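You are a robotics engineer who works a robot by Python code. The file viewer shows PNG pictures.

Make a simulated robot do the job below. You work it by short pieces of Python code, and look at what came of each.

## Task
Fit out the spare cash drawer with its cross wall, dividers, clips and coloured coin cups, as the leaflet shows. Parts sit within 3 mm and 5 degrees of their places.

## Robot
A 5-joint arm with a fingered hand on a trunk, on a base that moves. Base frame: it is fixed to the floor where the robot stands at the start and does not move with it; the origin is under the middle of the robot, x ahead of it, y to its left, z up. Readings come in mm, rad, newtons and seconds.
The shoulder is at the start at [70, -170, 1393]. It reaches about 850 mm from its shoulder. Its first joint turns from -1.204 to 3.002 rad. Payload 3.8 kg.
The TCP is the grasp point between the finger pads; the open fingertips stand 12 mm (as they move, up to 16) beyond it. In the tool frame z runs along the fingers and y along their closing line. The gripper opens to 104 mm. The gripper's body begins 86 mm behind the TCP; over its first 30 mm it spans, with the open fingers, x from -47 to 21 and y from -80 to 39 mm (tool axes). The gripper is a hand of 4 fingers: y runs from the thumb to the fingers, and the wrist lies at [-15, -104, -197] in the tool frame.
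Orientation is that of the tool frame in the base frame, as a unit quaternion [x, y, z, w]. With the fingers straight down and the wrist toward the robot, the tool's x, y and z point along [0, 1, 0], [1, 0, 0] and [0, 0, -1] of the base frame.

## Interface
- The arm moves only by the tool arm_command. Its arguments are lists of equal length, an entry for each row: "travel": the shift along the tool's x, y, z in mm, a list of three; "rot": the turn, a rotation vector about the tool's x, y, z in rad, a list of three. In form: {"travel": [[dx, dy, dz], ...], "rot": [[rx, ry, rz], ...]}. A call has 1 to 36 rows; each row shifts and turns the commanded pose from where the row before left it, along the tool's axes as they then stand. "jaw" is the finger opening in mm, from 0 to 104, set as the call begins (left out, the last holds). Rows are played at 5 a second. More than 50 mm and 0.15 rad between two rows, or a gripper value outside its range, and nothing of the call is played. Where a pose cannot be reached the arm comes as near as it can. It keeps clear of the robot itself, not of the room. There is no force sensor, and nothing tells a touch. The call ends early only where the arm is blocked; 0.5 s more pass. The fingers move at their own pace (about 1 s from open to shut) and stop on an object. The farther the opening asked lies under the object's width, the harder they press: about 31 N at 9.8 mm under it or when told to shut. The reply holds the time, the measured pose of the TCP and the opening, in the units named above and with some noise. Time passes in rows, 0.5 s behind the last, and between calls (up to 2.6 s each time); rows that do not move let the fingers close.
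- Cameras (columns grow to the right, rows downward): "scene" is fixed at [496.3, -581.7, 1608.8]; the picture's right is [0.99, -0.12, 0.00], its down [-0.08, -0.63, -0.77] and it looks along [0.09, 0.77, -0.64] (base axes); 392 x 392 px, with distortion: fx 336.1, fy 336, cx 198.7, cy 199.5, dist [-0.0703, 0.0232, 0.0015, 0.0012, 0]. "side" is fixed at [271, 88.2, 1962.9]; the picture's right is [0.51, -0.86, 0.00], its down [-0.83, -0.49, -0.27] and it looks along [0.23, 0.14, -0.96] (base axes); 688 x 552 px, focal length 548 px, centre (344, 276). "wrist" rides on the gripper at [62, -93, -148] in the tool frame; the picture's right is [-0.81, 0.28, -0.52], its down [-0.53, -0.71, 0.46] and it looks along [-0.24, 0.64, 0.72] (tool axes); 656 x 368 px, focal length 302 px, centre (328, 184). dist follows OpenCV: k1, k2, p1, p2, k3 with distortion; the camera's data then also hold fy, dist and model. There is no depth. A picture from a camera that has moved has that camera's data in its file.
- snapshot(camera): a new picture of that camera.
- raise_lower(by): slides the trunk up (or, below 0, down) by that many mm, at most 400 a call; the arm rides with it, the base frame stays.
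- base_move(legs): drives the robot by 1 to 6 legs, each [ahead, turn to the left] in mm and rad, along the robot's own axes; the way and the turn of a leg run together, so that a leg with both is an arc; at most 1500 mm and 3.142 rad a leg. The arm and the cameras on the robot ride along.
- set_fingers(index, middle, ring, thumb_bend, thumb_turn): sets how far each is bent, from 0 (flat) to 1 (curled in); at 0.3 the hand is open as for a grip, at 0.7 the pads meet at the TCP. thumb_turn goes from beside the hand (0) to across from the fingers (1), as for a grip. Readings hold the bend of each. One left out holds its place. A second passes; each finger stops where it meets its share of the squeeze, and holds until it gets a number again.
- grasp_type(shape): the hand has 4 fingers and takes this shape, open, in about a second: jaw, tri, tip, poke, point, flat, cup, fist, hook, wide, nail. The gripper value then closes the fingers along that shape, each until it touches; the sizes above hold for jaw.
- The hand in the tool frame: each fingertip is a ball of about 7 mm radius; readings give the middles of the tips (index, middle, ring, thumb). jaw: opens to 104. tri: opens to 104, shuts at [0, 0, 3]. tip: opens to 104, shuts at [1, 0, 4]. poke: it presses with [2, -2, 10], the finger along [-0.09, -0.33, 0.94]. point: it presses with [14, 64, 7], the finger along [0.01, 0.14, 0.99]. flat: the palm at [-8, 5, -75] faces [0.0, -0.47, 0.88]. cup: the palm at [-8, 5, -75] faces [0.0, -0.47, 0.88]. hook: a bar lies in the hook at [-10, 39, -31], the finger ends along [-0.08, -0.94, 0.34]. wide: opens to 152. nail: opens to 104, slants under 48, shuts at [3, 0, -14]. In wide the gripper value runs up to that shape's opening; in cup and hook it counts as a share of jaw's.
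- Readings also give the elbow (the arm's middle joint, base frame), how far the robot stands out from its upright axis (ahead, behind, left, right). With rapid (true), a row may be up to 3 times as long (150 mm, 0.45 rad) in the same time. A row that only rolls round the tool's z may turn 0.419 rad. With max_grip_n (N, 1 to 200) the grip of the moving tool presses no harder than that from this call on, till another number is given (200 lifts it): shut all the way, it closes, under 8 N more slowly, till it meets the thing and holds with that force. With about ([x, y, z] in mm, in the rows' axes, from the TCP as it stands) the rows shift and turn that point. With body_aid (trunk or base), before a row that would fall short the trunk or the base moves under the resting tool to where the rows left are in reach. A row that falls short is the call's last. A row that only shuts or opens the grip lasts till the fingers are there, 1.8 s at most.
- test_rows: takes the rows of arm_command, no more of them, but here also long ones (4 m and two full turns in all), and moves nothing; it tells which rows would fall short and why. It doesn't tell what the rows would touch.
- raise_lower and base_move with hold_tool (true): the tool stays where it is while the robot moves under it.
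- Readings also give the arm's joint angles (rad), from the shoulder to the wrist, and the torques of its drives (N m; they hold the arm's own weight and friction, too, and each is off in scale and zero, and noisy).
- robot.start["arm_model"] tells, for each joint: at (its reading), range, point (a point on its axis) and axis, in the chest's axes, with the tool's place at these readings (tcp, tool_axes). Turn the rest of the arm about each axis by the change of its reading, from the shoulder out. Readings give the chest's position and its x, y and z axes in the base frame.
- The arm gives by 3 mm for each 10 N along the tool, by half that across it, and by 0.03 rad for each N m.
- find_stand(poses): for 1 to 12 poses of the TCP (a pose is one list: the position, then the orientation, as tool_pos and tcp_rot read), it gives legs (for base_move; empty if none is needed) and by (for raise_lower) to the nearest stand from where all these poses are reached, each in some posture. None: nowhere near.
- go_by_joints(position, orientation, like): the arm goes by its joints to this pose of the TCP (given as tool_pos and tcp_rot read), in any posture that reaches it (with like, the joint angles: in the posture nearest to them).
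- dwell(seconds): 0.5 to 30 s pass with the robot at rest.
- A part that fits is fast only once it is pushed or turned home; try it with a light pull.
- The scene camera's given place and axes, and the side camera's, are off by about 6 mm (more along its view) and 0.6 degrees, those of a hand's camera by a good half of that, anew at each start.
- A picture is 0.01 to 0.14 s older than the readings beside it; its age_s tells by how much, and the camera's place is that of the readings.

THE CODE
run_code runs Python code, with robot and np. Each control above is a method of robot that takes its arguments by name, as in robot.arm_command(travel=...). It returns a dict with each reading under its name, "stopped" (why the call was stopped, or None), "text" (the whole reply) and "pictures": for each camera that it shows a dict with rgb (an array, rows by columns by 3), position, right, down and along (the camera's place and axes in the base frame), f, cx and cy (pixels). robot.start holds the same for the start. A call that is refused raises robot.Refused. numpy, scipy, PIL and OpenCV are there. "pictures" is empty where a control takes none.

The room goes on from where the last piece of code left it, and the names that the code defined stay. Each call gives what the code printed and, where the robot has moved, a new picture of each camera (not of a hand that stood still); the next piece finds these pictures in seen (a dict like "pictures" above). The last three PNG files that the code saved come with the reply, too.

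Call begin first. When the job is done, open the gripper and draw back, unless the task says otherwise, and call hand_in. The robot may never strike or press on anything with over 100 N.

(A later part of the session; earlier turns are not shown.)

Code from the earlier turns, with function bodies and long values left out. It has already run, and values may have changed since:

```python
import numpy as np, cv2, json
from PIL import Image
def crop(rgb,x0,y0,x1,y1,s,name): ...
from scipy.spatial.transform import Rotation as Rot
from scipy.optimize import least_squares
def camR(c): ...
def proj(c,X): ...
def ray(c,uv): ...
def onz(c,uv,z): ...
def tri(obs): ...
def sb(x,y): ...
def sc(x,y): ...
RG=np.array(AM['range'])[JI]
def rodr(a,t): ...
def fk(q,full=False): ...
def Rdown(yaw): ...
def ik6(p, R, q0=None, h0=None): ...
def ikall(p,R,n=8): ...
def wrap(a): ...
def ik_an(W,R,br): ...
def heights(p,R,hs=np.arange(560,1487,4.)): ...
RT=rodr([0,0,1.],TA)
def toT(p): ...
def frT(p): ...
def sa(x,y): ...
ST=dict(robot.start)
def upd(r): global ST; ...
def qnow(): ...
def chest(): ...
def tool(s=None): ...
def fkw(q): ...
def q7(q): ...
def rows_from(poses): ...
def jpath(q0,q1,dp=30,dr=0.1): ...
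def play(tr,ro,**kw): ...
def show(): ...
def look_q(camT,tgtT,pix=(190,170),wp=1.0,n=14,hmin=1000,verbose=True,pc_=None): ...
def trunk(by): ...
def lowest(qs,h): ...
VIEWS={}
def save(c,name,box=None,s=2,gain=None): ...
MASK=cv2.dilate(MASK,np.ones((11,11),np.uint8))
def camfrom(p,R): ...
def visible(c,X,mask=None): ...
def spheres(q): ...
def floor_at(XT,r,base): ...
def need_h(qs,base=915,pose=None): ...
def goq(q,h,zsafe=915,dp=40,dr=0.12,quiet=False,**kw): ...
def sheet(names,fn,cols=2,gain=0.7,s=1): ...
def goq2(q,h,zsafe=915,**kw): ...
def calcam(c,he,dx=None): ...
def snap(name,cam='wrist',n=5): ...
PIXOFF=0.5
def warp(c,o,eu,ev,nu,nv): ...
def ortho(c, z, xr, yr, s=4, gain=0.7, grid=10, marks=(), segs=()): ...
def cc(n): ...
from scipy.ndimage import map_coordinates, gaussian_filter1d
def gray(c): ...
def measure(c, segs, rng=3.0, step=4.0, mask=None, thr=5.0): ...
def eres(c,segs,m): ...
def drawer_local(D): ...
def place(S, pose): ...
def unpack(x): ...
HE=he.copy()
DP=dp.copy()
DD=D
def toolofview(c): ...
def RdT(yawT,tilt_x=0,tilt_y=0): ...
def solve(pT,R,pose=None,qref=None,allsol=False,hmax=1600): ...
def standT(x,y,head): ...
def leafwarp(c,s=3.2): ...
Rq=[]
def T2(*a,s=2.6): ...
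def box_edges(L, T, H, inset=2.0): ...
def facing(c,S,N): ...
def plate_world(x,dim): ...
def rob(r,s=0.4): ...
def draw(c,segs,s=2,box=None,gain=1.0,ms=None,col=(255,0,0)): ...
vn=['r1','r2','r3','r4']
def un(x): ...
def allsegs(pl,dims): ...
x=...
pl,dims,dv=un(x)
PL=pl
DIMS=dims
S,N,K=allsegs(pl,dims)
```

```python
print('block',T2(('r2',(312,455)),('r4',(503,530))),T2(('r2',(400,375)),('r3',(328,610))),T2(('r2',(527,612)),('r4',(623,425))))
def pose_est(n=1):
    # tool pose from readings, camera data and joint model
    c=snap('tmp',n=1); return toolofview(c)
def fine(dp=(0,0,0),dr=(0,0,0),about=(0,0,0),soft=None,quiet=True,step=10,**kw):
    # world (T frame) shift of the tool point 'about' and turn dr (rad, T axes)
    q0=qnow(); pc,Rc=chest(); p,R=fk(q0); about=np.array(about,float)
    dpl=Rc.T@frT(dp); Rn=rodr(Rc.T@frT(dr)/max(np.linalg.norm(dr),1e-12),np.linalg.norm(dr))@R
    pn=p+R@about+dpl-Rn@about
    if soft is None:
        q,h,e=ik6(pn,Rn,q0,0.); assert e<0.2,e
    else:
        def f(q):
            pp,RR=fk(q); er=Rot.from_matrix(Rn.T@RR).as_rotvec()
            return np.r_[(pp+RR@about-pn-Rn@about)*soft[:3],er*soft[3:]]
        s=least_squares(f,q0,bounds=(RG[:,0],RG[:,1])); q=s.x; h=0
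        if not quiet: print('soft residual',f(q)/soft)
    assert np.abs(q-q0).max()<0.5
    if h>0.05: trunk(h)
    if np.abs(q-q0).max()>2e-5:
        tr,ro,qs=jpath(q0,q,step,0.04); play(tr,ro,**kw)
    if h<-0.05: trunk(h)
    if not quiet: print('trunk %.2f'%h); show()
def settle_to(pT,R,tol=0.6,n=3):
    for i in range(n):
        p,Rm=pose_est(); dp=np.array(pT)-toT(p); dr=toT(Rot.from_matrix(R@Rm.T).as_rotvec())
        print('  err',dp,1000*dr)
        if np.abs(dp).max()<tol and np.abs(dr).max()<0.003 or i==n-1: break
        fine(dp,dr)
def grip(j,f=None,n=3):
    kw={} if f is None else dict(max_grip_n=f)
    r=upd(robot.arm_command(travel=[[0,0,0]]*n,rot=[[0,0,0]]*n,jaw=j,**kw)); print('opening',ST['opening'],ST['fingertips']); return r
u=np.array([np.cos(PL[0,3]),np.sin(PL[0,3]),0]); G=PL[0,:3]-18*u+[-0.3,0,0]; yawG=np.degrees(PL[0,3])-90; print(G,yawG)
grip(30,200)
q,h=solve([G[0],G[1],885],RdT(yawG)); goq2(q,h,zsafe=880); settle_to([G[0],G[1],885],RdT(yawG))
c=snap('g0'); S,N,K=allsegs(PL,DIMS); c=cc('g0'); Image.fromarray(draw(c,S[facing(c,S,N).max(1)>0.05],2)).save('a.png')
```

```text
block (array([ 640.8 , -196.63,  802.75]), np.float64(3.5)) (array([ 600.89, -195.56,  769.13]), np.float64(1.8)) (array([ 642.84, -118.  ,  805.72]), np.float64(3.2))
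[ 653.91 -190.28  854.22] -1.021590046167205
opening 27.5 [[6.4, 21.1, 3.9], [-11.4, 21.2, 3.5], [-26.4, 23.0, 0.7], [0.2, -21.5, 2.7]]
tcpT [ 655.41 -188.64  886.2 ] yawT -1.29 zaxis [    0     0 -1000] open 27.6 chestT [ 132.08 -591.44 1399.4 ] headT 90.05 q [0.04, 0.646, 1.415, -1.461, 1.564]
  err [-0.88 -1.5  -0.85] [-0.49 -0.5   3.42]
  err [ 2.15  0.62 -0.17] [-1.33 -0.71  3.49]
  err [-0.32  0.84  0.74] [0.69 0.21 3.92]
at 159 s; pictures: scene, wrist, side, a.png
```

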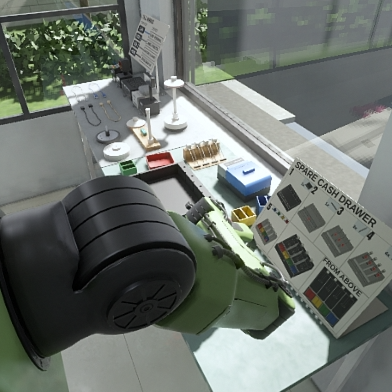

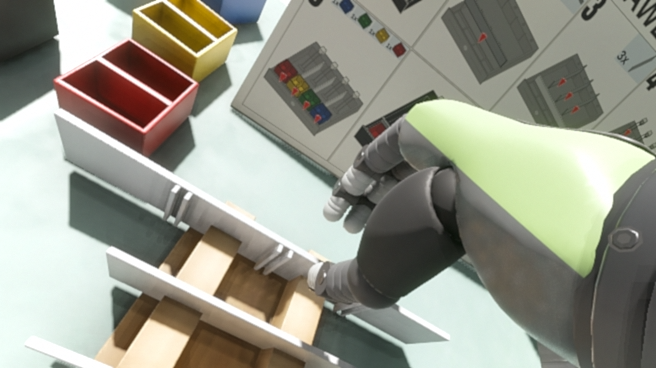

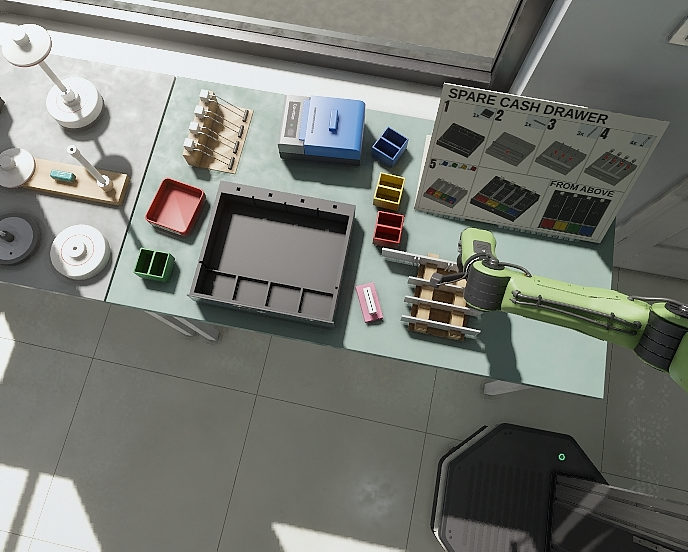

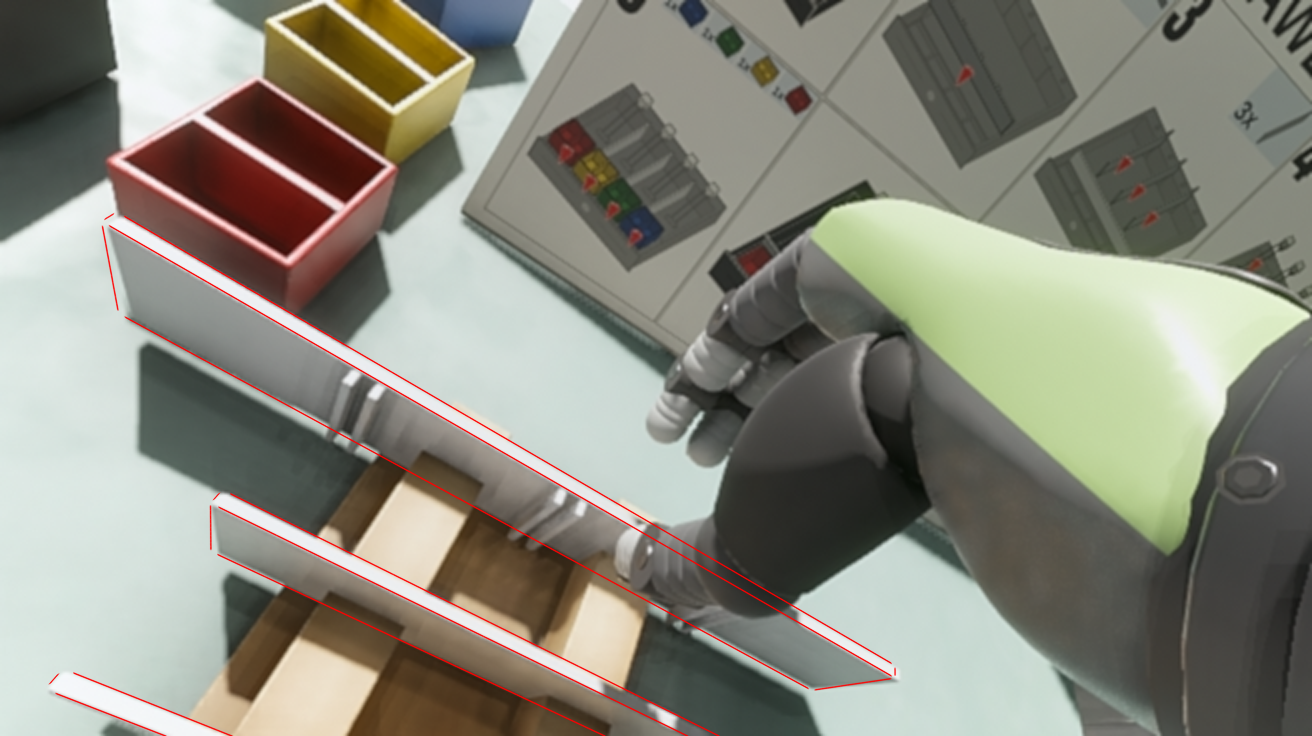

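```python
def onplane(c,uv,pT,nT):
    o,d=ray(c,uv); o=toT(o); d=toT(d); return o+d*np.dot(np.array(pT)-o,nT)/np.dot(d,nT)
print('block top at wall',onplane(cc('g0'),(215,227),[652.3,0,0],[1,0,0]),onplane(cc('g0'),(241,243),[652.3,0,0],[1,0,0]))
def polymask(pts,d=9):
    m=np.zeros((368,656),np.uint8); cv2.fillPoly(m,[np.array(pts,np.int32)],1); return cv2.dilate(m,np.ones((d,d),np.uint8))
MASKC=polymask([(320,212),(333,185),(355,150),(402,108),(415,97),(450,95),(520,114),(656,146),(656,368),(560,368),(497,322),(467,259),(402,300),(380,311),(345,306),(312,296),(304,270),(312,245)])
def measure(c,segs,rng=3.0,step=4.0,mask=None,thr=5.0,gam=2.0):
    g=gray(c); out=[]; ss=np.arange(-rng-1.5,rng+1.51,0.25); mask=MASK if mask is None else mask; Hh,Ww=g.shape[:2]
    if '_l' not in c: c['_l']=cv2.GaussianBlur(255*(np.asarray(c['rgb'],np.float32)/255)**gam,(0,0),0.5)
    gl=c['_l']
    for i,(A,B) in enumerate(segs):
        L=np.linalg.norm(B-A); n=max(1,int(L/step)); ts=(np.arange(n)+.5)/n
        X=A+ts[:,None]*(B-A); z=(X-c['position'])@c['along']; uv=proj(c,X); d=proj(c,X+(B-A)/L*0.5)-uv; sc_=np.linalg.norm(d,axis=1)*2; d/=np.linalg.norm(d,axis=1)[:,None]
        for t,p,dd,zz,k in zip(ts,uv,d,z,sc_):
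            if zz<15 or not(6<p[0]<Ww-6 and 6<p[1]<Hh-6) or (mask.shape==g.shape[:2] and mask[int(p[1]),int(p[0])]): continue
            nn=np.array([-dd[1],dd[0]]); w=min(2.0,0.4*k*L/n); tt=np.linspace(-w,w,5)
            pts=p[None,None]+ss[:,None,None]*nn+tt[None,:,None]*dd-PIXOFF; co=[pts[...,1],pts[...,0]]
            pr=np.stack([map_coordinates(gl[...,ch],co,order=1,mode='nearest').mean(1) for ch in range(3)],1)
            gr=np.sqrt((gaussian_filter1d(pr,2.0,axis=0,order=1,mode='nearest')**2).mean(1))*4
            gg=gr/(gam*(np.maximum(pr.mean(1),2)/255)**(1-1/gam))
            sc2=gg*np.exp(-0.5*(ss/rng)**2); loc=[j for j in range(5,len(ss)-5) if gr[j]>=gr[j-1] and gr[j]>gr[j+1]]
            if not loc: continue
            j=max(loc,key=lambda j:sc2[j])
            if gg[j]<thr: continue
            o=ss[j]+0.25*0.5*(gr[j-1]-gr[j+1])/(gr[j-1]-2*gr[j]+gr[j+1])
            out.append((i,t,nn[0],nn[1],*(p+o*nn),min(1,gg[j]/15)))
    return np.array(out).reshape(-1,7)
def track(v,S,mask,rngs=(3,1.5),step=5,sp=1.0,sr=0.002):
    # corrects the tool pose of view v against the world edges S
    d=np.zeros(6); c0=calcam(v,HE); gray(c0); v2=dict(v); v2['tp']=toolofview(v)
    for rng in rngs:
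        c=calcam(v2,HE,d); c['_g']=c0['_g']
        if '_l' in c0: c['_l']=c0['_l']
        m=measure(c,S,rng,step,mask); c0['_l']=c['_l']
        d=least_squares(lambda d:np.r_[rob(eres(calcam(v2,HE,d),S,m)),d[:3]/sp,d[3:]/sr],d,x_scale=[1,1,1,.003,.003,.003],max_nfev=20).x
    p,R=v2['tp']; c=calcam(v2,HE,d)
    return p+d[:3],Rot.from_rotvec(d[3:]).as_matrix()@R,c,m
c=cc('g0'); SR=S[(facing(c,S,N).max(1)>0.1)&(K!='bot')]
def rep(tag):
    v=snap('tmp',n=3); p,R,c,m=track(v,SR,MASKC,sp=3,sr=0.006); pr,Rr=toolofview(v); e=lambda R:1000*toT(Rot.from_matrix(R@RdT(yawG).T).as_rotvec())
    print('%-10s vis'%tag,toT(p)-[G[0],G[1],885],e(R),' read',toT(pr)-[G[0],G[1],885],e(Rr),np.round(qnow(),3).tolist())
np.set_printoptions(precision=1,sign=' ',floatmode='fixed')
rep('start')
for tag,dp,dr in [('x+1',(1,0,0),(0,0,0))]*3+[('x-1',(-1,0,0),(0,0,0))]*3+[('yaw+4',(0,0,0),(0,0,.004))]*3+[('yaw-4',(0,0,0),(0,0,-.004))]*3+[('z+1',(0,0,1),(0,0,0))]*2+[('z-1',(0,0,-1),(0,0,0))]*2:
    fine(dp,dr); rep(tag)
```

```text
block top at wall [ 652.3  -129.32  829.  ] [ 652.3  -150.    826.04]
start      vis [ 0.6  0.5 -0.2] [ 0.7  4.7 -2.9]  read [ 0.3 -0.8 -0.7] [-0.7 -0.2 -3.9] [0.037, 0.648, 1.415, -1.457, 1.566]
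x+1        vis [ 1.7  1.0 -0.5] [ 2.9  7.0 -1.6]  read [ 1.7  0.5 -0.3] [ 0.9  1.1 -2.0] [0.04, 0.648, 1.41, -1.456, 1.564]
x+1        vis [ 2.3  0.5 -0.5] [ 2.4  5.1 -2.1]  read [ 1.5 -0.7 -0.9] [ 0.3 -1.1 -3.5] [0.038, 0.648, 1.41, -1.452, 1.566]
x+1        vis [ 3.8 -0.2 -0.2] [ 1.9  0.9 -2.6]  read [ 4.1 -1.0  0.3] [ 0.2 -3.6 -3.2] [0.038, 0.651, 1.408, -1.452, 1.566]
x-1        vis [ 2.9  0.0 -0.6] [ 1.7  3.0 -2.8]  read [ 2.7 -0.8 -1.1] [ 0.6 -3.0 -3.3] [0.037, 0.649, 1.408, -1.452, 1.566]
x-1        vis [ 2.0  0.4 -0.8] [ 1.7  4.8 -2.6]  read [ 1.9 -0.7 -1.1] [-0.1 -0.8 -2.8] [0.038, 0.648, 1.408, -1.452, 1.566]
x-1        vis [ 0.8  0.4 -0.9] [ 1.4  5.2 -2.6]  read [ 0.6 -0.9 -1.4] [-0.6 -0.0 -2.4] [0.037, 0.646, 1.414, -1.456, 1.566]
yaw+4      vis [ 0.6  0.4 -1.1] [ 2.6  6.0  4.0]  read [ 0.7 -0.4 -2.0] [-0.1 -0.1  5.6] [0.035, 0.648, 1.415, -1.45, 1.56]
yaw+4      vis [ 1.1  0.2 -0.3] [ 3.1  4.6  6.9]  read [ 0.7 -1.2 -1.0] [ 0.6 -1.6  5.9] [0.033, 0.649, 1.417, -1.452, 1.56]
yaw+4      vis [ 1.0 -0.1 -0.6] [  2.0   2.2  15.0]  read [ 0.5 -0.9 -0.9] [-0.1 -3.5 14.5] [0.03, 0.649, 1.419, -1.445, 1.557]
yaw-4      vis [ 0.8  0.2 -0.8] [  2.1   3.5  15.0]  read [ 0.3 -0.7 -1.0] [-0.2 -3.2 14.4] [0.03, 0.649, 1.419, -1.445, 1.557]
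yaw-4      vis [ 0.6  0.4 -1.2] [ 2.1  5.8  6.3]  read [ 0.7  0.2 -1.2] [ 0.3 -0.4  4.5] [0.035, 0.648, 1.415, -1.45, 1.56]
yaw-4      vis [ 0.6 -0.4 -0.7] [ 1.6  4.6  6.1]  read [ 0.0 -0.9 -1.1] [-0.1 -1.5  4.6] [0.031, 0.649, 1.421, -1.452, 1.562]
z+1        vis [ 0.9 -0.4  0.3] [ 2.5  3.0  6.3]  read [ 0.8 -1.3 -0.2] [ 1.4 -2.9  6.0] [0.031, 0.649, 1.422, -1.454, 1.562]
z+1        vis [ 0.3  0.1  1.2] [ 2.1  3.4  6.4]  read [ 0.0 -1.0  1.1] [ 0.3 -3.0  4.8] [0.031, 0.649, 1.424, -1.457, 1.562]
z-1        vis [ 0.8  0.2 -0.3] [ 1.2  4.5  5.8]  read [ 1.1  0.5 -1.0] [ 0.1 -1.9  5.3] [0.033, 0.648, 1.419, -1.452, 1.562]
z-1        vis [ 0.7  0.3 -0.2] [ 2.1  4.4  6.1]  read [ 1.0  0.7 -0.9] [ 0.5 -1.8  5.5] [0.033, 0.648, 1.419, -1.452, 1.562]
at 174 s; pictures: scene, wrist, side
```

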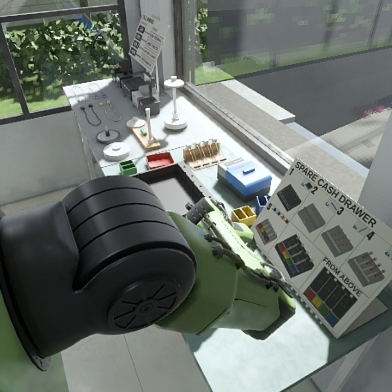

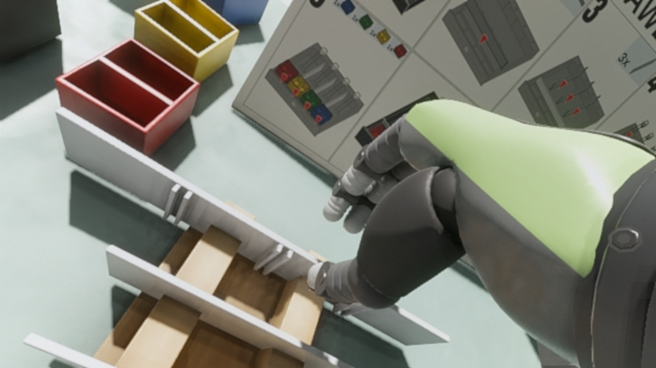

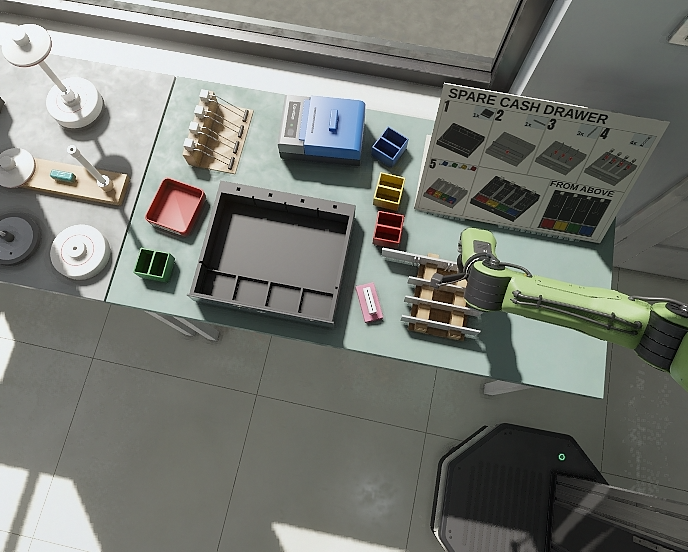

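```python
fine((-0.5,0,0),(0,0,-0.005)); trunk(-25); grip(20); trunk(-16); show(); c=snap('g1'); save(c,'a.png',(200,130,480,368),3.5)
r=grip(0,25,n=5); show(); print(ST['joint torques']); c=snap('g2'); save(c,'b.png')
```

```text
opening 19.3 [[6.1, 16.5, 4.0], [-10.8, 18.0, 3.7], [-27.2, 18.3, 0.1], [-0.3, -17.7, 2.7]]
tcpT [ 652.6 -190.5  843.1] yawT -1.20 zaxis [    2     1 -1000] open 19.3 chestT [ 131.6 -590.4 1358.3] headT 90.05 q [0.035, 0.648, 1.421, -1.461, 1.567]
opening 0.2 [[4.8, 6.3, 5.1], [-11.5, 7.7, 3.3], [-28.1, 5.5, 0.6], [0.0, -7.1, 2.9]]
tcpT [ 654.0 -190.4  843.4] yawT -1.04 zaxis [    2     4 -1000] open 0.2 chestT [ 131.8 -590.3 1358.3] headT 90.05 q [0.033, 0.648, 1.421, -1.457, 1.566]
[5.75, 9.84, 0.21, 4.01, -0.09, -0.03, 0.04]
at 179 s; pictures: scene, wrist, side, a.png, b.png
```

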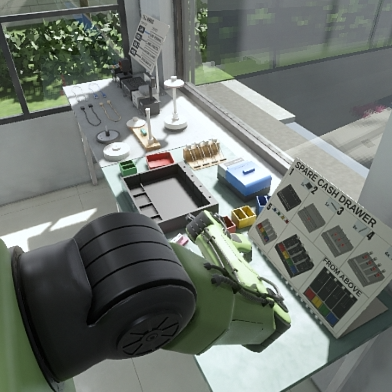

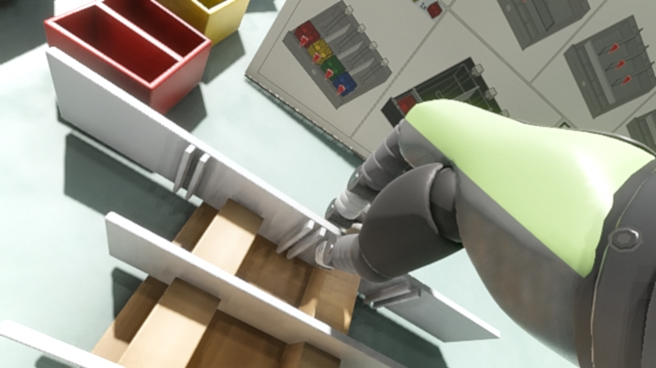

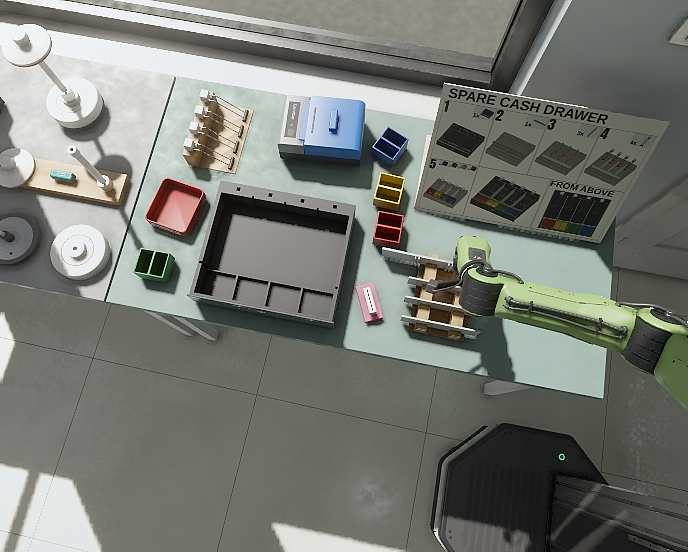

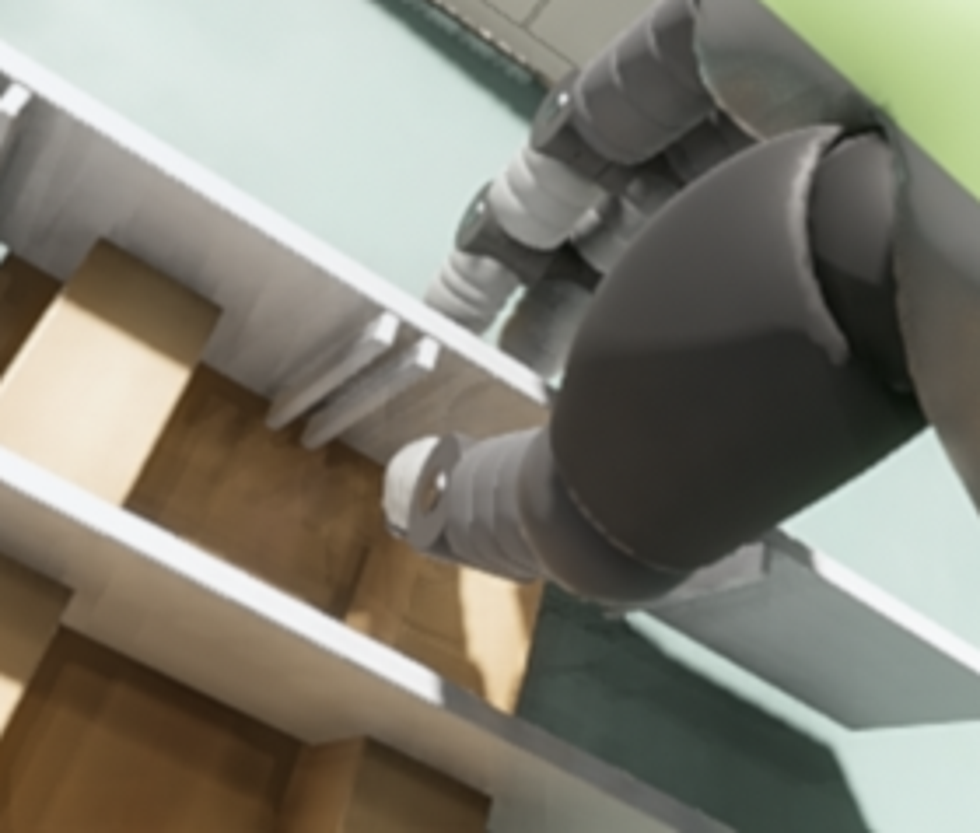

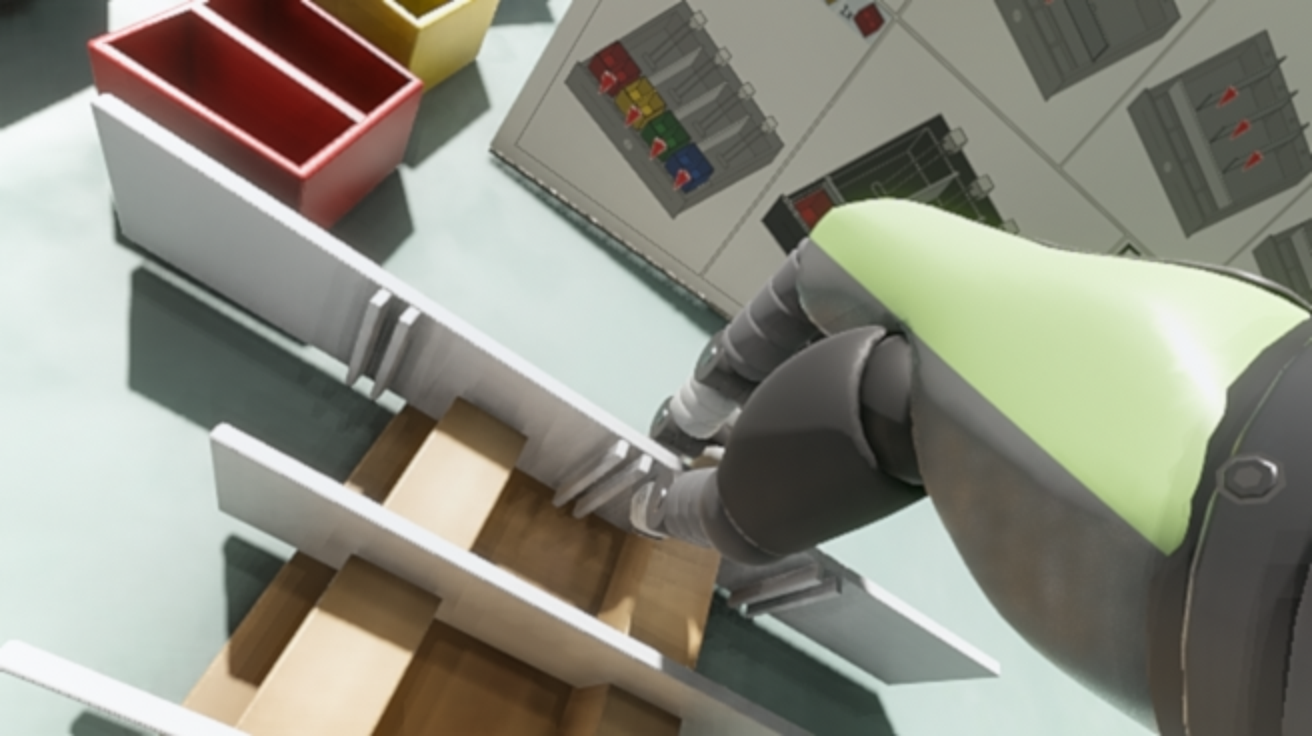

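```python
def toolcam(v):
    c=camfrom(np.zeros(3),np.eye(3)); c['rgb']=v['rgb']; return c
def plate_tool(x,dim):
    # x: top centre in the tool frame, then small turns about tool x,y,z ; plate local z up = -tool z
    R=Rot.from_rotvec(x[3:6]).as_matrix()@np.diag([1,-1,-1.]); S,N,K=box_edges(*dim); return S@R.T+x[:3],N@R.T,K
MASKG=polymask([(322,212),(333,195),(358,165),(402,115),(415,97),(450,95),(520,114),(656,146),(656,368),(560,368),(497,322),(467,252),(402,280),(380,284),(345,273),(318,268),(313,250),(335,235)],7)
def fit_inhand(vs,x0,dim,rngs=(5,3,1.5),free=(),prior=None,mask=None):
    mask=MASKG if mask is None else mask
    x=np.r_[x0,[dim[i] for i in free]].astype(float); cs=[toolcam(v) for v in vs]
    def dm(x):
        d=list(dim)
        for k,i in enumerate(free): d[i]=x[6+k]
        return d
    for rng in rngs:
        S,N,K=plate_tool(x,dm(x)); v=facing(cs[0],S,N).max(1)>0.1
        Ms=[measure(c,S[v],rng,3,mask) for c in cs]
        def f(x):
            S,N,K=plate_tool(x,dm(x)); r=[rob(eres(c,S[v],m)) for c,m in zip(cs,Ms)]
            if prior is not None: r.append((x[:6]-prior[0])/prior[1])
            return np.concatenate(r)
        s=least_squares(f,x,x_scale='jac',max_nfev=30); x=s.x
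    S,N,K=plate_tool(x,dm(x)); cov=np.linalg.pinv(s.jac.T@s.jac)
    return x,dm(x),draw(cs[-1],S[v],2,ms=Ms[-1]),np.sqrt(np.diag(cov))
XW=np.array([18,0,-10.8,0,0,0.]); CW=[293,4.2,45]
np.set_printoptions(precision=2)
for dz in (8,17,35):
    trunk(dz); v=snap('w%d'%dz); x,d,im,sd=fit_inhand([v],XW,CW); XW=x[:6]; print(dz,x[:3],1000*x[3:6],ST['opening'],ST['joint torques'])
Image.fromarray(im).save('a.png'); print(sd[:3],1000*sd[3:]); show()
```

```text
8 [ 17.69  -0.83 -11.75] [  8.16 -28.46  22.58] 0.2 [6.81, 11.31, 0.27, 4.39, -0.08, 0.04, 0.22]
17 [  6.95  -4.82 -15.91] [-63.11  58.90 -23.46] 0.2 [7.14, 10.43, 0.3, 3.67, -0.1, 0.09, 0.02]
35 [52.71  8.00 -1.18] [  32.30 -155.56  163.28] 0.2 [7.55, 11.03, 0.24, 4.57, -0.12, 0.0, 0.02]
[ 3.77  3.80  5.04] [ 20.69  10.08   6.44]
tcpT [ 653.95 -190.88  901.70] yawT -1.20 zaxis [    1    -2 -1000] open 0.2 chestT [ 131.73 -590.36 1415.90] headT 90.05 q [0.033, 0.649, 1.422, -1.463, 1.567]
at 182 s; pictures: scene, wrist, side, a.png
```

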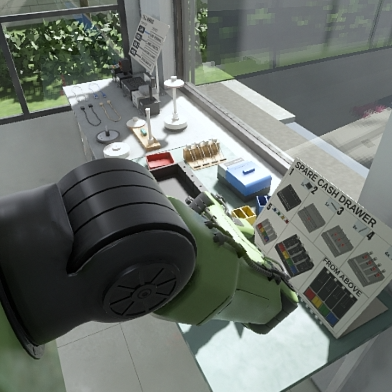

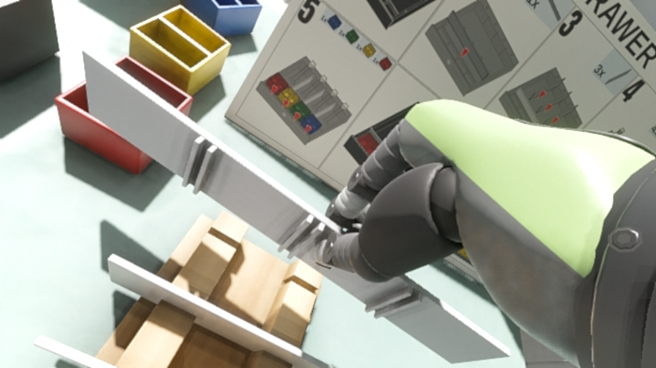

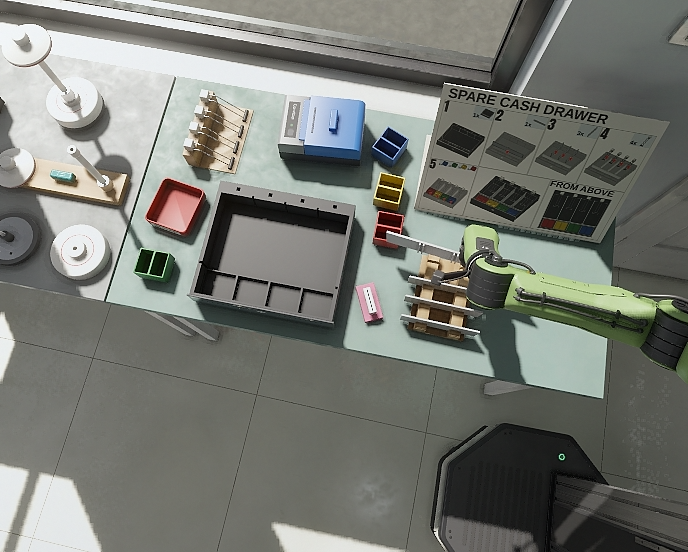

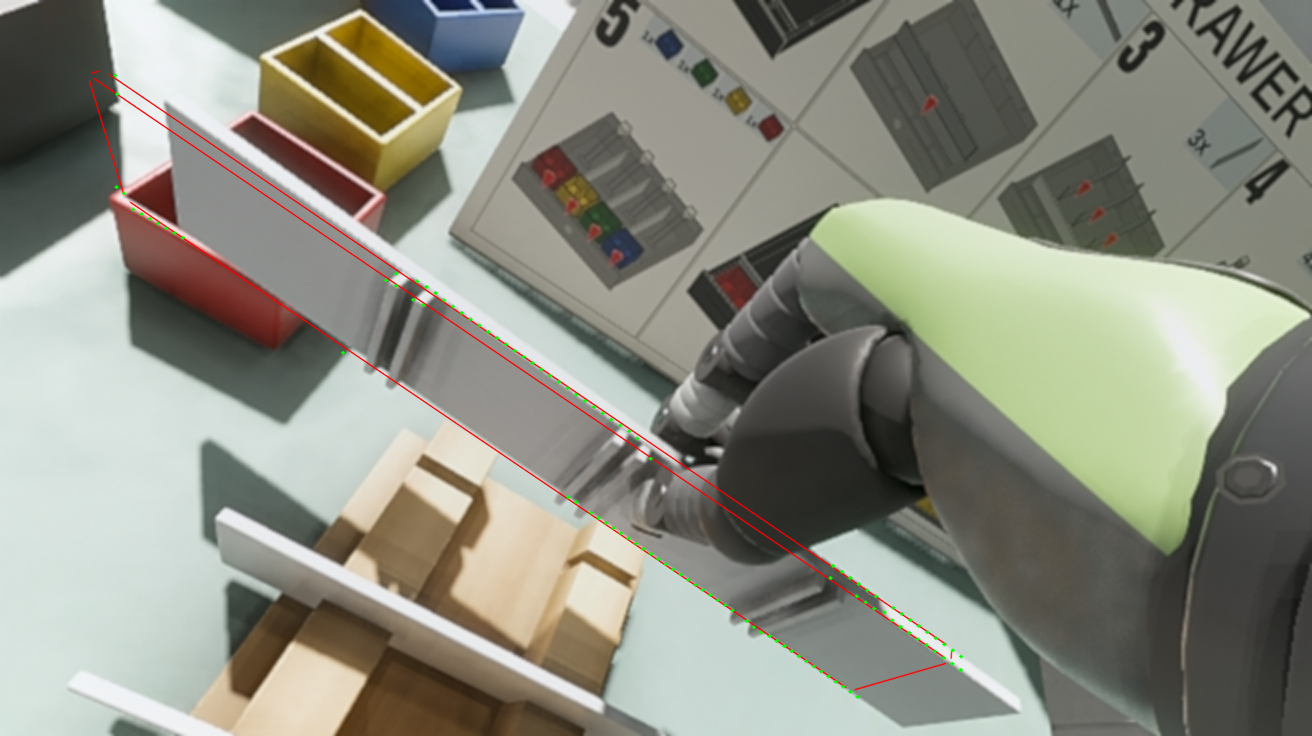

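```python
def init_corners(pts,dim,x0):
    L,T,H=dim; loc=np.array([[L/2,0,0],[L/2,T/2,-H],[-L/2,0,0],[-L/2,T/2,-H]]); c0=camfrom(np.zeros(3),np.eye(3))
    def f(x):
        R=Rot.from_rotvec(x[3:6]).as_matrix()@np.diag([1,-1,-1.]); return (proj(c0,loc@R.T+x[:3])-np.array(pts)).ravel()
    s=least_squares(f,x0); print('corner res',s.fun); return s.x
XW=init_corners(np.array([(167,103),(178,226),(1018,708),(904,725)])/2,CW,np.array([18,0,-10.8,0,0,0.])); print(XW[:3],1000*XW[3:])
for i in range(4):
    if i: upd(robot.dwell(seconds=2)); v=snap('w')
    x,d,im,sd=fit_inhand([v],XW,CW,rngs=(3,2,1.5)); XW=x[:6]; print(ST['t'],x[:3],1000*x[3:6],ST['fingertips'])
Image.fromarray(im).save('a.png'); print(sd[:3],1000*sd[3:])
sheet(['g2','w8','w17','w35'],'b.png',gain=1)
```

```text
corner res [-0.02 -0.13  0.04  0.13 -0.26  0.04  0.29 -0.01]
[18.18  1.48 -9.43] [  6.25 -59.30 115.11]
182.1 [29.08  3.87 -6.64] [  30.86 -142.18  163.66] [[4.4, 7.1, 5.8], [-12.4, 5.9, 2.5], [-28.1, 3.8, -0.2], [0.3, -6.6, 3.4]]
184.1 [352.79  14.30 -12.82] [ 30.94 -20.60  57.97] [[6.7, 6.0, 4.5], [-12.4, 5.9, 2.5], [-27.9, 4.4, 0.1], [0.0, -8.3, 3.3]]
186.1 [352.79  14.30 -12.82] [ 30.94 -20.60  57.97] [[6.1, 6.5, 5.1], [-12.4, 5.9, 2.5], [-27.9, 4.4, 0.1], [0.0, -8.3, 3.3]]
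188.1 [352.79  14.30 -12.82] [ 30.94 -20.60  57.97] [[6.1, 6.5, 5.1], [-9.8, 5.5, 4.0], [-28.0, 5.6, 0.4], [0.0, -8.3, 3.3]]
[ 0.00  0.00  0.00] [ 0.00  0.00  0.00]
at 188 s; pictures: scene, wrist, side, a.png, b.png
```

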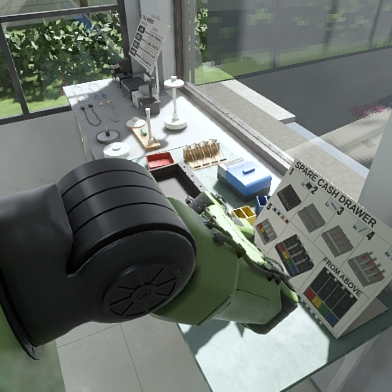

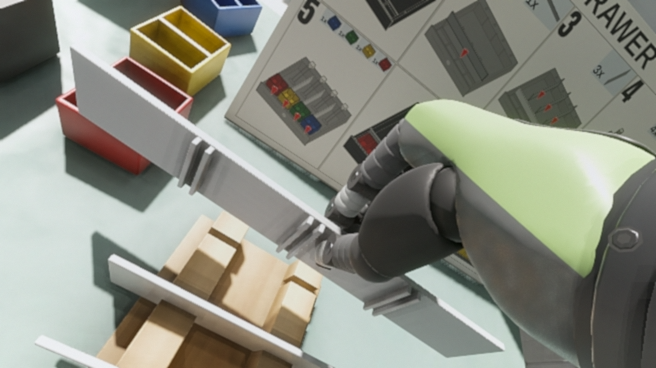

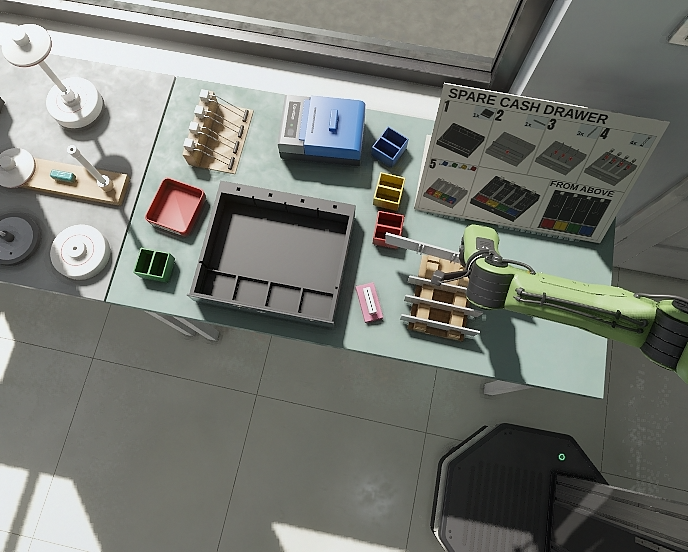

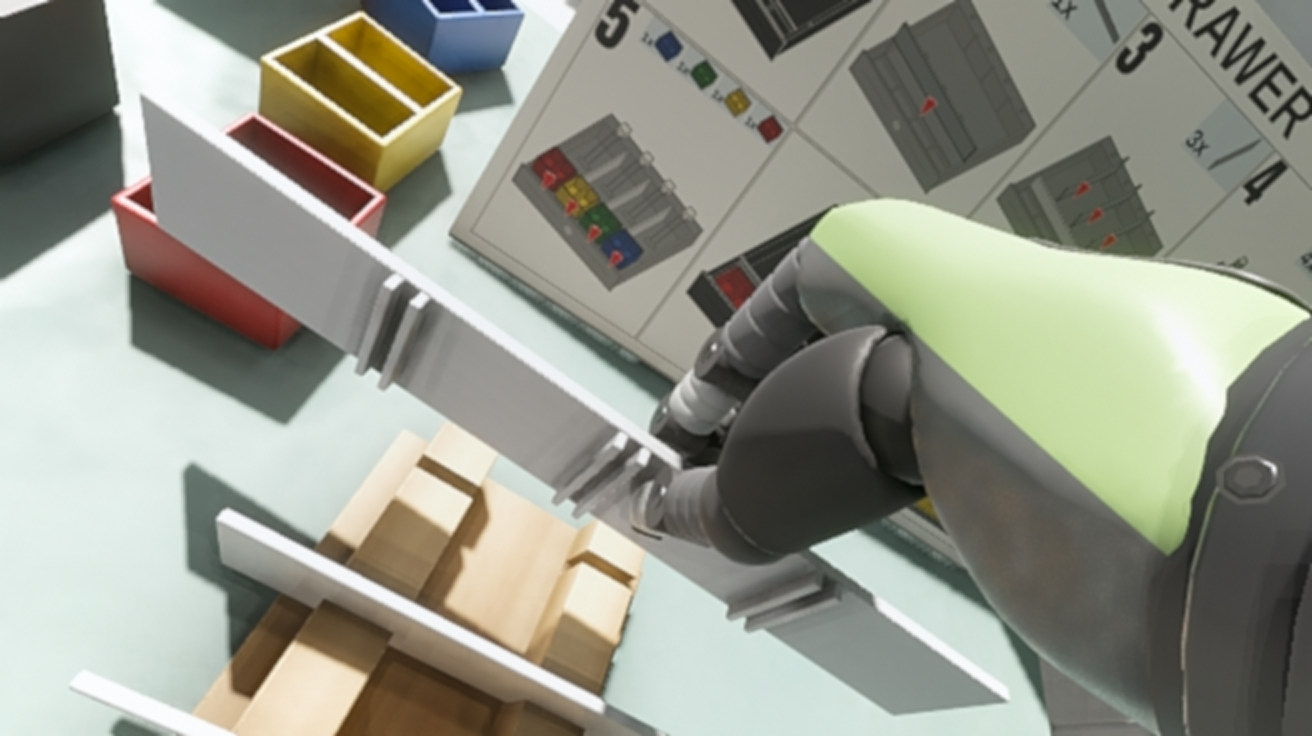

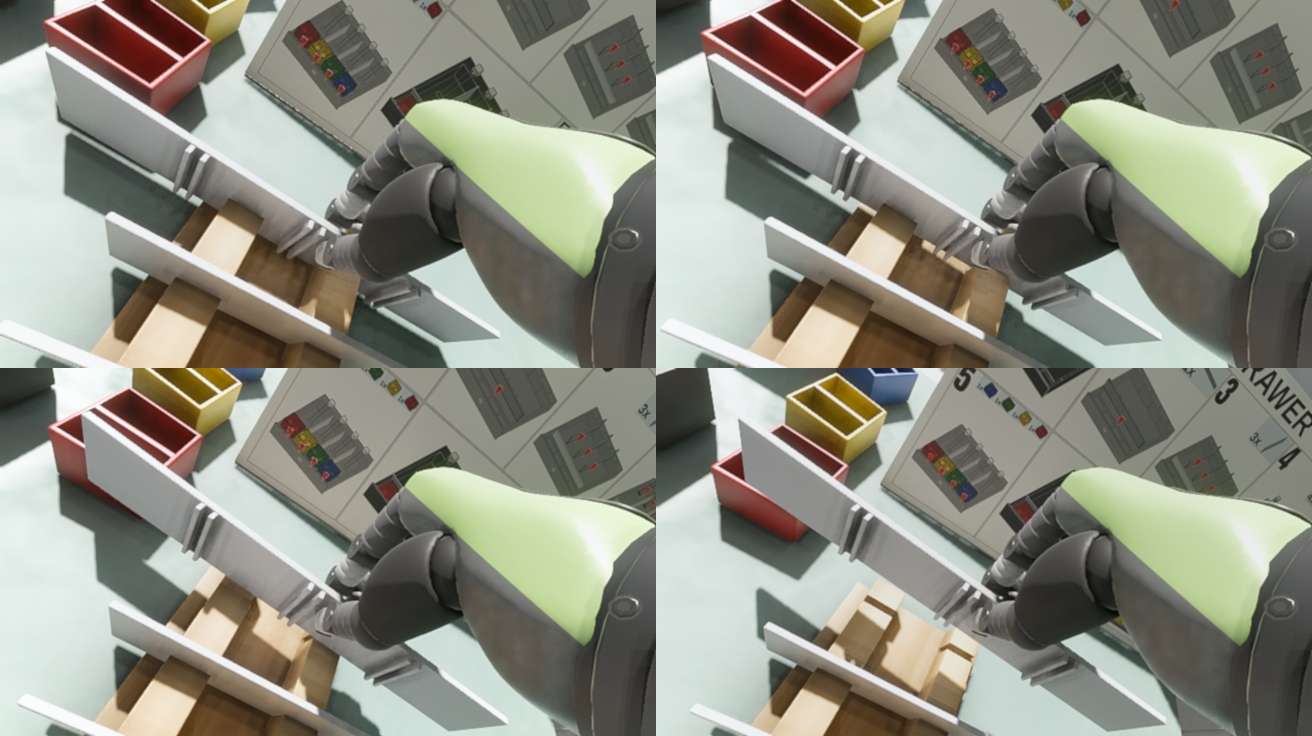

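```python
def wnorm(m,n0=8):
    if len(m)==0: return m
    m=m.copy(); i=m[:,0].astype(int); cnt=np.bincount(i)[i]; return np.c_[m,np.sqrt(np.minimum(1,n0/cnt))]
def fit_inhand(vs,x0,dim,rngs=(5,3,1.5),free=(),prior=None,mask=None,y0=0.0,sy=0.7,ribs=False):
    mask=MASKG if mask is None else mask
    x=np.r_[x0,[dim[i] for i in free]].astype(float); cs=[toolcam(v) for v in vs]
    def dm(x):
        d=list(dim)
        for k,i in enumerate(free): d[i]=x[6+k]
        return d
    for rng in rngs:
        S,N,K=plate_tool(x,dm(x)); v=facing(cs[0],S,N).max(1)>0.1
        Ms=[wnorm(measure(c,S[v],rng,3,mask)) for c in cs]
        def f(x):
            S,N,K=plate_tool(x,dm(x)); r=[rob(eres(c,S[v],m),0.3*rng)*m[:,7]/np.sqrt(len(cs)) for c,m in zip(cs,Ms) if len(m)]
            n=Rot.from_rotvec(x[3:6]).as_matrix()[:,1]; r.append([(n@(x[:3]-[0,y0,3.5]))/sy]); r.append((x[:6]-x0)/[20,20,20,.3,.3,.3])
            if prior is not None: r.append((x[:6]-prior[0])/prior[1])
            return np.concatenate(r)
        s=least_squares(f,x,x_scale='jac',max_nfev=30); x=s.x
    S,N,K=plate_tool(x,dm(x)); cov=np.linalg.pinv(s.jac.T@s.jac)
    return x,dm(x),draw(cs[-1],S[v],2,ms=Ms[-1]),np.sqrt(np.diag(cov))
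XW=init_corners(np.array([(143,95),(157,220),(1008,697),(895,715)])/2,CW,np.array([18,0,-10.8,0,0,0.])); print(XW[:3],1000*XW[3:])
for i in range(8):
    if i: upd(robot.dwell(seconds=0.5 if i<4 else 2)); v=snap('w',n=2)
    x,d,im,sd=fit_inhand([v],XW,CW,rngs=(6,3,1.5)); XW=x[:6]; print(ST['t'],x[:3],1000*x[3:6],ST['bend'])
Image.fromarray(im).save('a.png'); print(sd[:3],1000*sd[3:])
```

```text
corner res [-0.10 -0.43  0.18  0.47 -0.41  0.08  0.41 -0.04]
[21.33  1.11 -9.56] [  5.70 -50.57  97.62]
188.1 [ 16.72   1.51 -10.68] [ 57.22 -19.71  80.56] [0.68, 0.7, 0.71, 0.7, 1.0]
188.6 [ 16.39   1.48 -10.74] [ 56.91 -18.79  77.13] [0.68, 0.7, 0.71, 0.7, 1.0]
189.1 [ 16.42   1.49 -10.72] [ 56.87 -18.90  77.26] [0.68, 0.7, 0.71, 0.7, 1.0]
189.6 [ 16.42   1.49 -10.73] [ 56.97 -18.94  77.24] [0.68, 0.7, 0.71, 0.7, 1.0]
191.6 [ 16.49   1.51 -10.64] [ 56.27 -19.60  77.68] [0.68, 0.7, 0.71, 0.7, 1.0]
193.6 [ 16.88   1.57 -10.54] [ 54.07 -26.48  81.06] [0.68, 0.7, 0.71, 0.7, 1.0]
195.6 [ 16.85   1.58 -10.58] [ 54.88 -26.43  81.04] [0.68, 0.7, 0.71, 0.7, 1.0]
197.6 [ 16.80   1.57 -10.61] [ 54.98 -26.09  80.81] [0.68, 0.7, 0.71, 0.7, 1.0]
[ 1.98  0.53  0.58] [  6.85  12.18   8.85]
at 198 s; pictures: scene, wrist, side, a.png
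```

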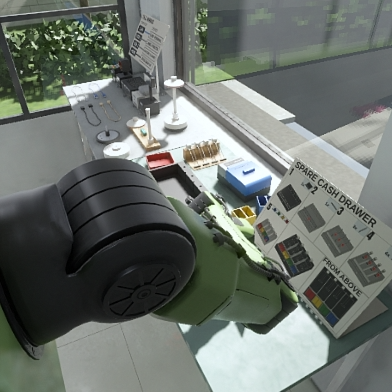

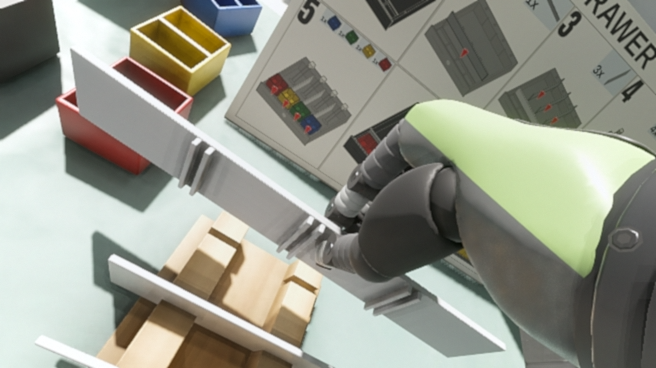

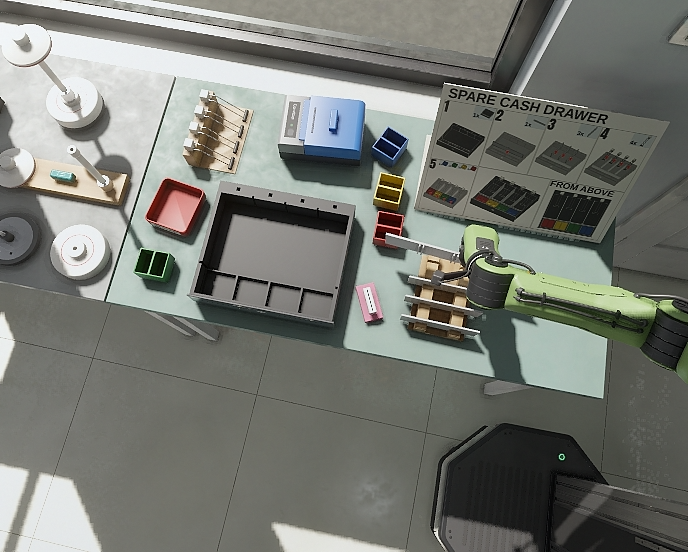

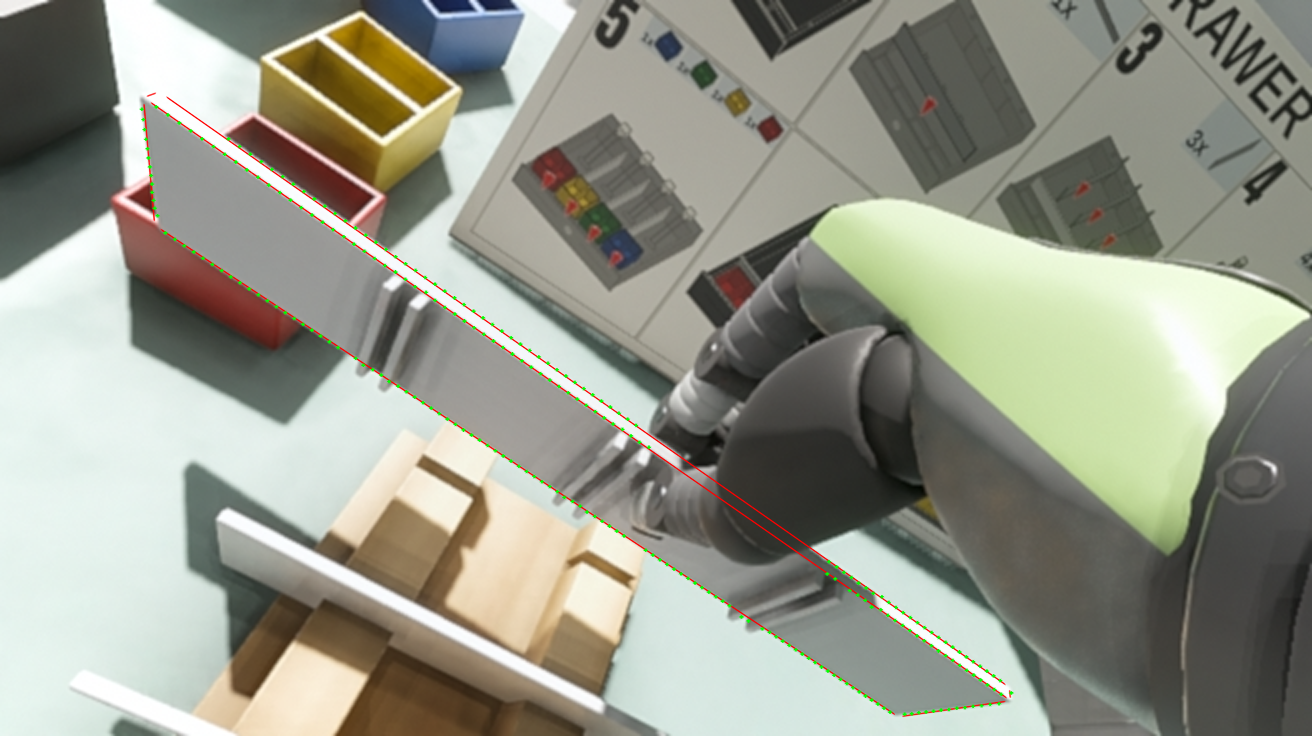

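```python
vn=['r1','r2','r3','r4','g0','g1']; mk=[MASK]*4+[MASKC,MASKC|MASKG]
x=np.r_[PL[:,[0,1,2,3,5]].ravel(),293,4.2,45,161.5,3.3,45,np.zeros(6*len(vn))]
for rng in (2.5,1.5):
    pl,dims,dv=un(x); S,N,K=allsegs(pl,dims); Ms=[];Vs=[]
    for n,d,mm in zip(vn,dv,mk):
        c=calcam(VIEWS[n],HE,d); fc=facing(c,S,N); v=(fc.max(1)>0.1)&((K!='bot')|(np.arange(len(K))<10)); Vs.append(v); Ms.append(wnorm(measure(c,S[v],rng,step=3,mask=mm),12))
    def f(x):
        pl,dims,dv=un(x); S,N,K=allsegs(pl,dims)
        r=np.concatenate([rob(eres(calcam(VIEWS[n],HE,d),S[v],m))*m[:,7] for n,d,m,v in zip(vn,dv,Ms,Vs)])
        return np.r_[r,(dv[:,:3]/0.4).ravel(),(dv[:,3:]/0.001).ravel(),(x[22]-x[25])/.3]
    x=least_squares(f,x,x_scale='jac',max_nfev=15).x
pl,dims,dv=un(x); print(pl[:,:3],np.degrees(pl[:,3:]),dims[:2],np.c_[dv[:,:3],1000*dv[:,3:]],sep='\n'); PL=pl; DIMS=dims
def part_to_tool(xw,cT,yawT,pitch=0.):
    # tool pose that puts the plate's top centre at cT, upright, with the tool's y near yawT
    Rw=RdT(yawT)@Rot.from_rotvec([0,pitch,0]).as_matrix(); R=Rw@Rot.from_rotvec(xw[3:6]).as_matrix().T
    return np.array(cT)-toT(R@xw[:3]),R
CWT=toT(place(np.array([DD['xc'],0,0]),DP)); yawD=np.degrees(DP[3]); print(CWT,yawD)
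pT,R=part_to_tool(XW,CWT+[0,0,60],180+yawD,-0.025)
for X0 in (131,):
  for y0 in (-170,-190,-210,-230):
    for k in solve(pT,R,standT(X0,y0,90),allsol=True): print(X0,y0,'h %.0f'%k['h'],np.round(k['q'],2).tolist(),'m %.2f'%k['m'],k['g'])
```

```text
[[ 654.16 -173.18  854.70]
 [ 604.21 -172.57  854.81]
 [ 562.36 -171.73  854.76]
 [ 520.47 -170.65  854.59]]
[[88.98  0.00  0.06]
 [88.89  0.00 -1.18]
 [88.90  0.00 -0.69]
 [89.00  0.00 -0.27]]
[array([ 292.55,    4.46,   45.31]), array([ 161.93,    3.55,   45.31])]
[[ 0.13  0.02 -0.07  0.23  0.10 -0.39]
 [ 0.09 -0.90  0.14 -0.61 -0.30  0.15]
 [-0.16  0.27 -0.07  0.05  0.16 -0.72]
 [-0.16 -0.01 -0.41 -0.26 -0.59  0.16]
 [-0.08  0.59  0.25  0.52  0.25  0.73]
 [ 0.17  0.04  0.16  0.43  0.50 -0.27]]
[ 554.89  199.21  858.41] -0.33010541953563327
131 -170 h 1259 [-1.09, 2.12, 1.34, 1.08, 0.66] m 0.06 [-4.92  0.78  3.97]
131 -190 h 1232 [-1.04, 2.16, 1.31, 1.14, 0.71] m 0.11 [-4.88  0.72  3.28]
131 -210 h 833 [-0.45, 2.41, 0.86, 1.99, 1.21] m 0.02 [-3.03  0.15 -1.61]
131 -210 h 1199 [-0.99, 2.19, 1.27, 1.21, 0.76] m 0.16 [-4.82  0.66  2.58]
131 -230 h 877 [-0.53, 2.39, 0.9, 1.89, 1.16] m 0.12 [-3.37  0.22 -1.29]
131 -230 h 1155 [-0.93, 2.23, 1.22, 1.3, 0.83] m 0.23 [-4.71  0.59  1.81]
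at 198 s; pictures: none, as the robot has not moved
```

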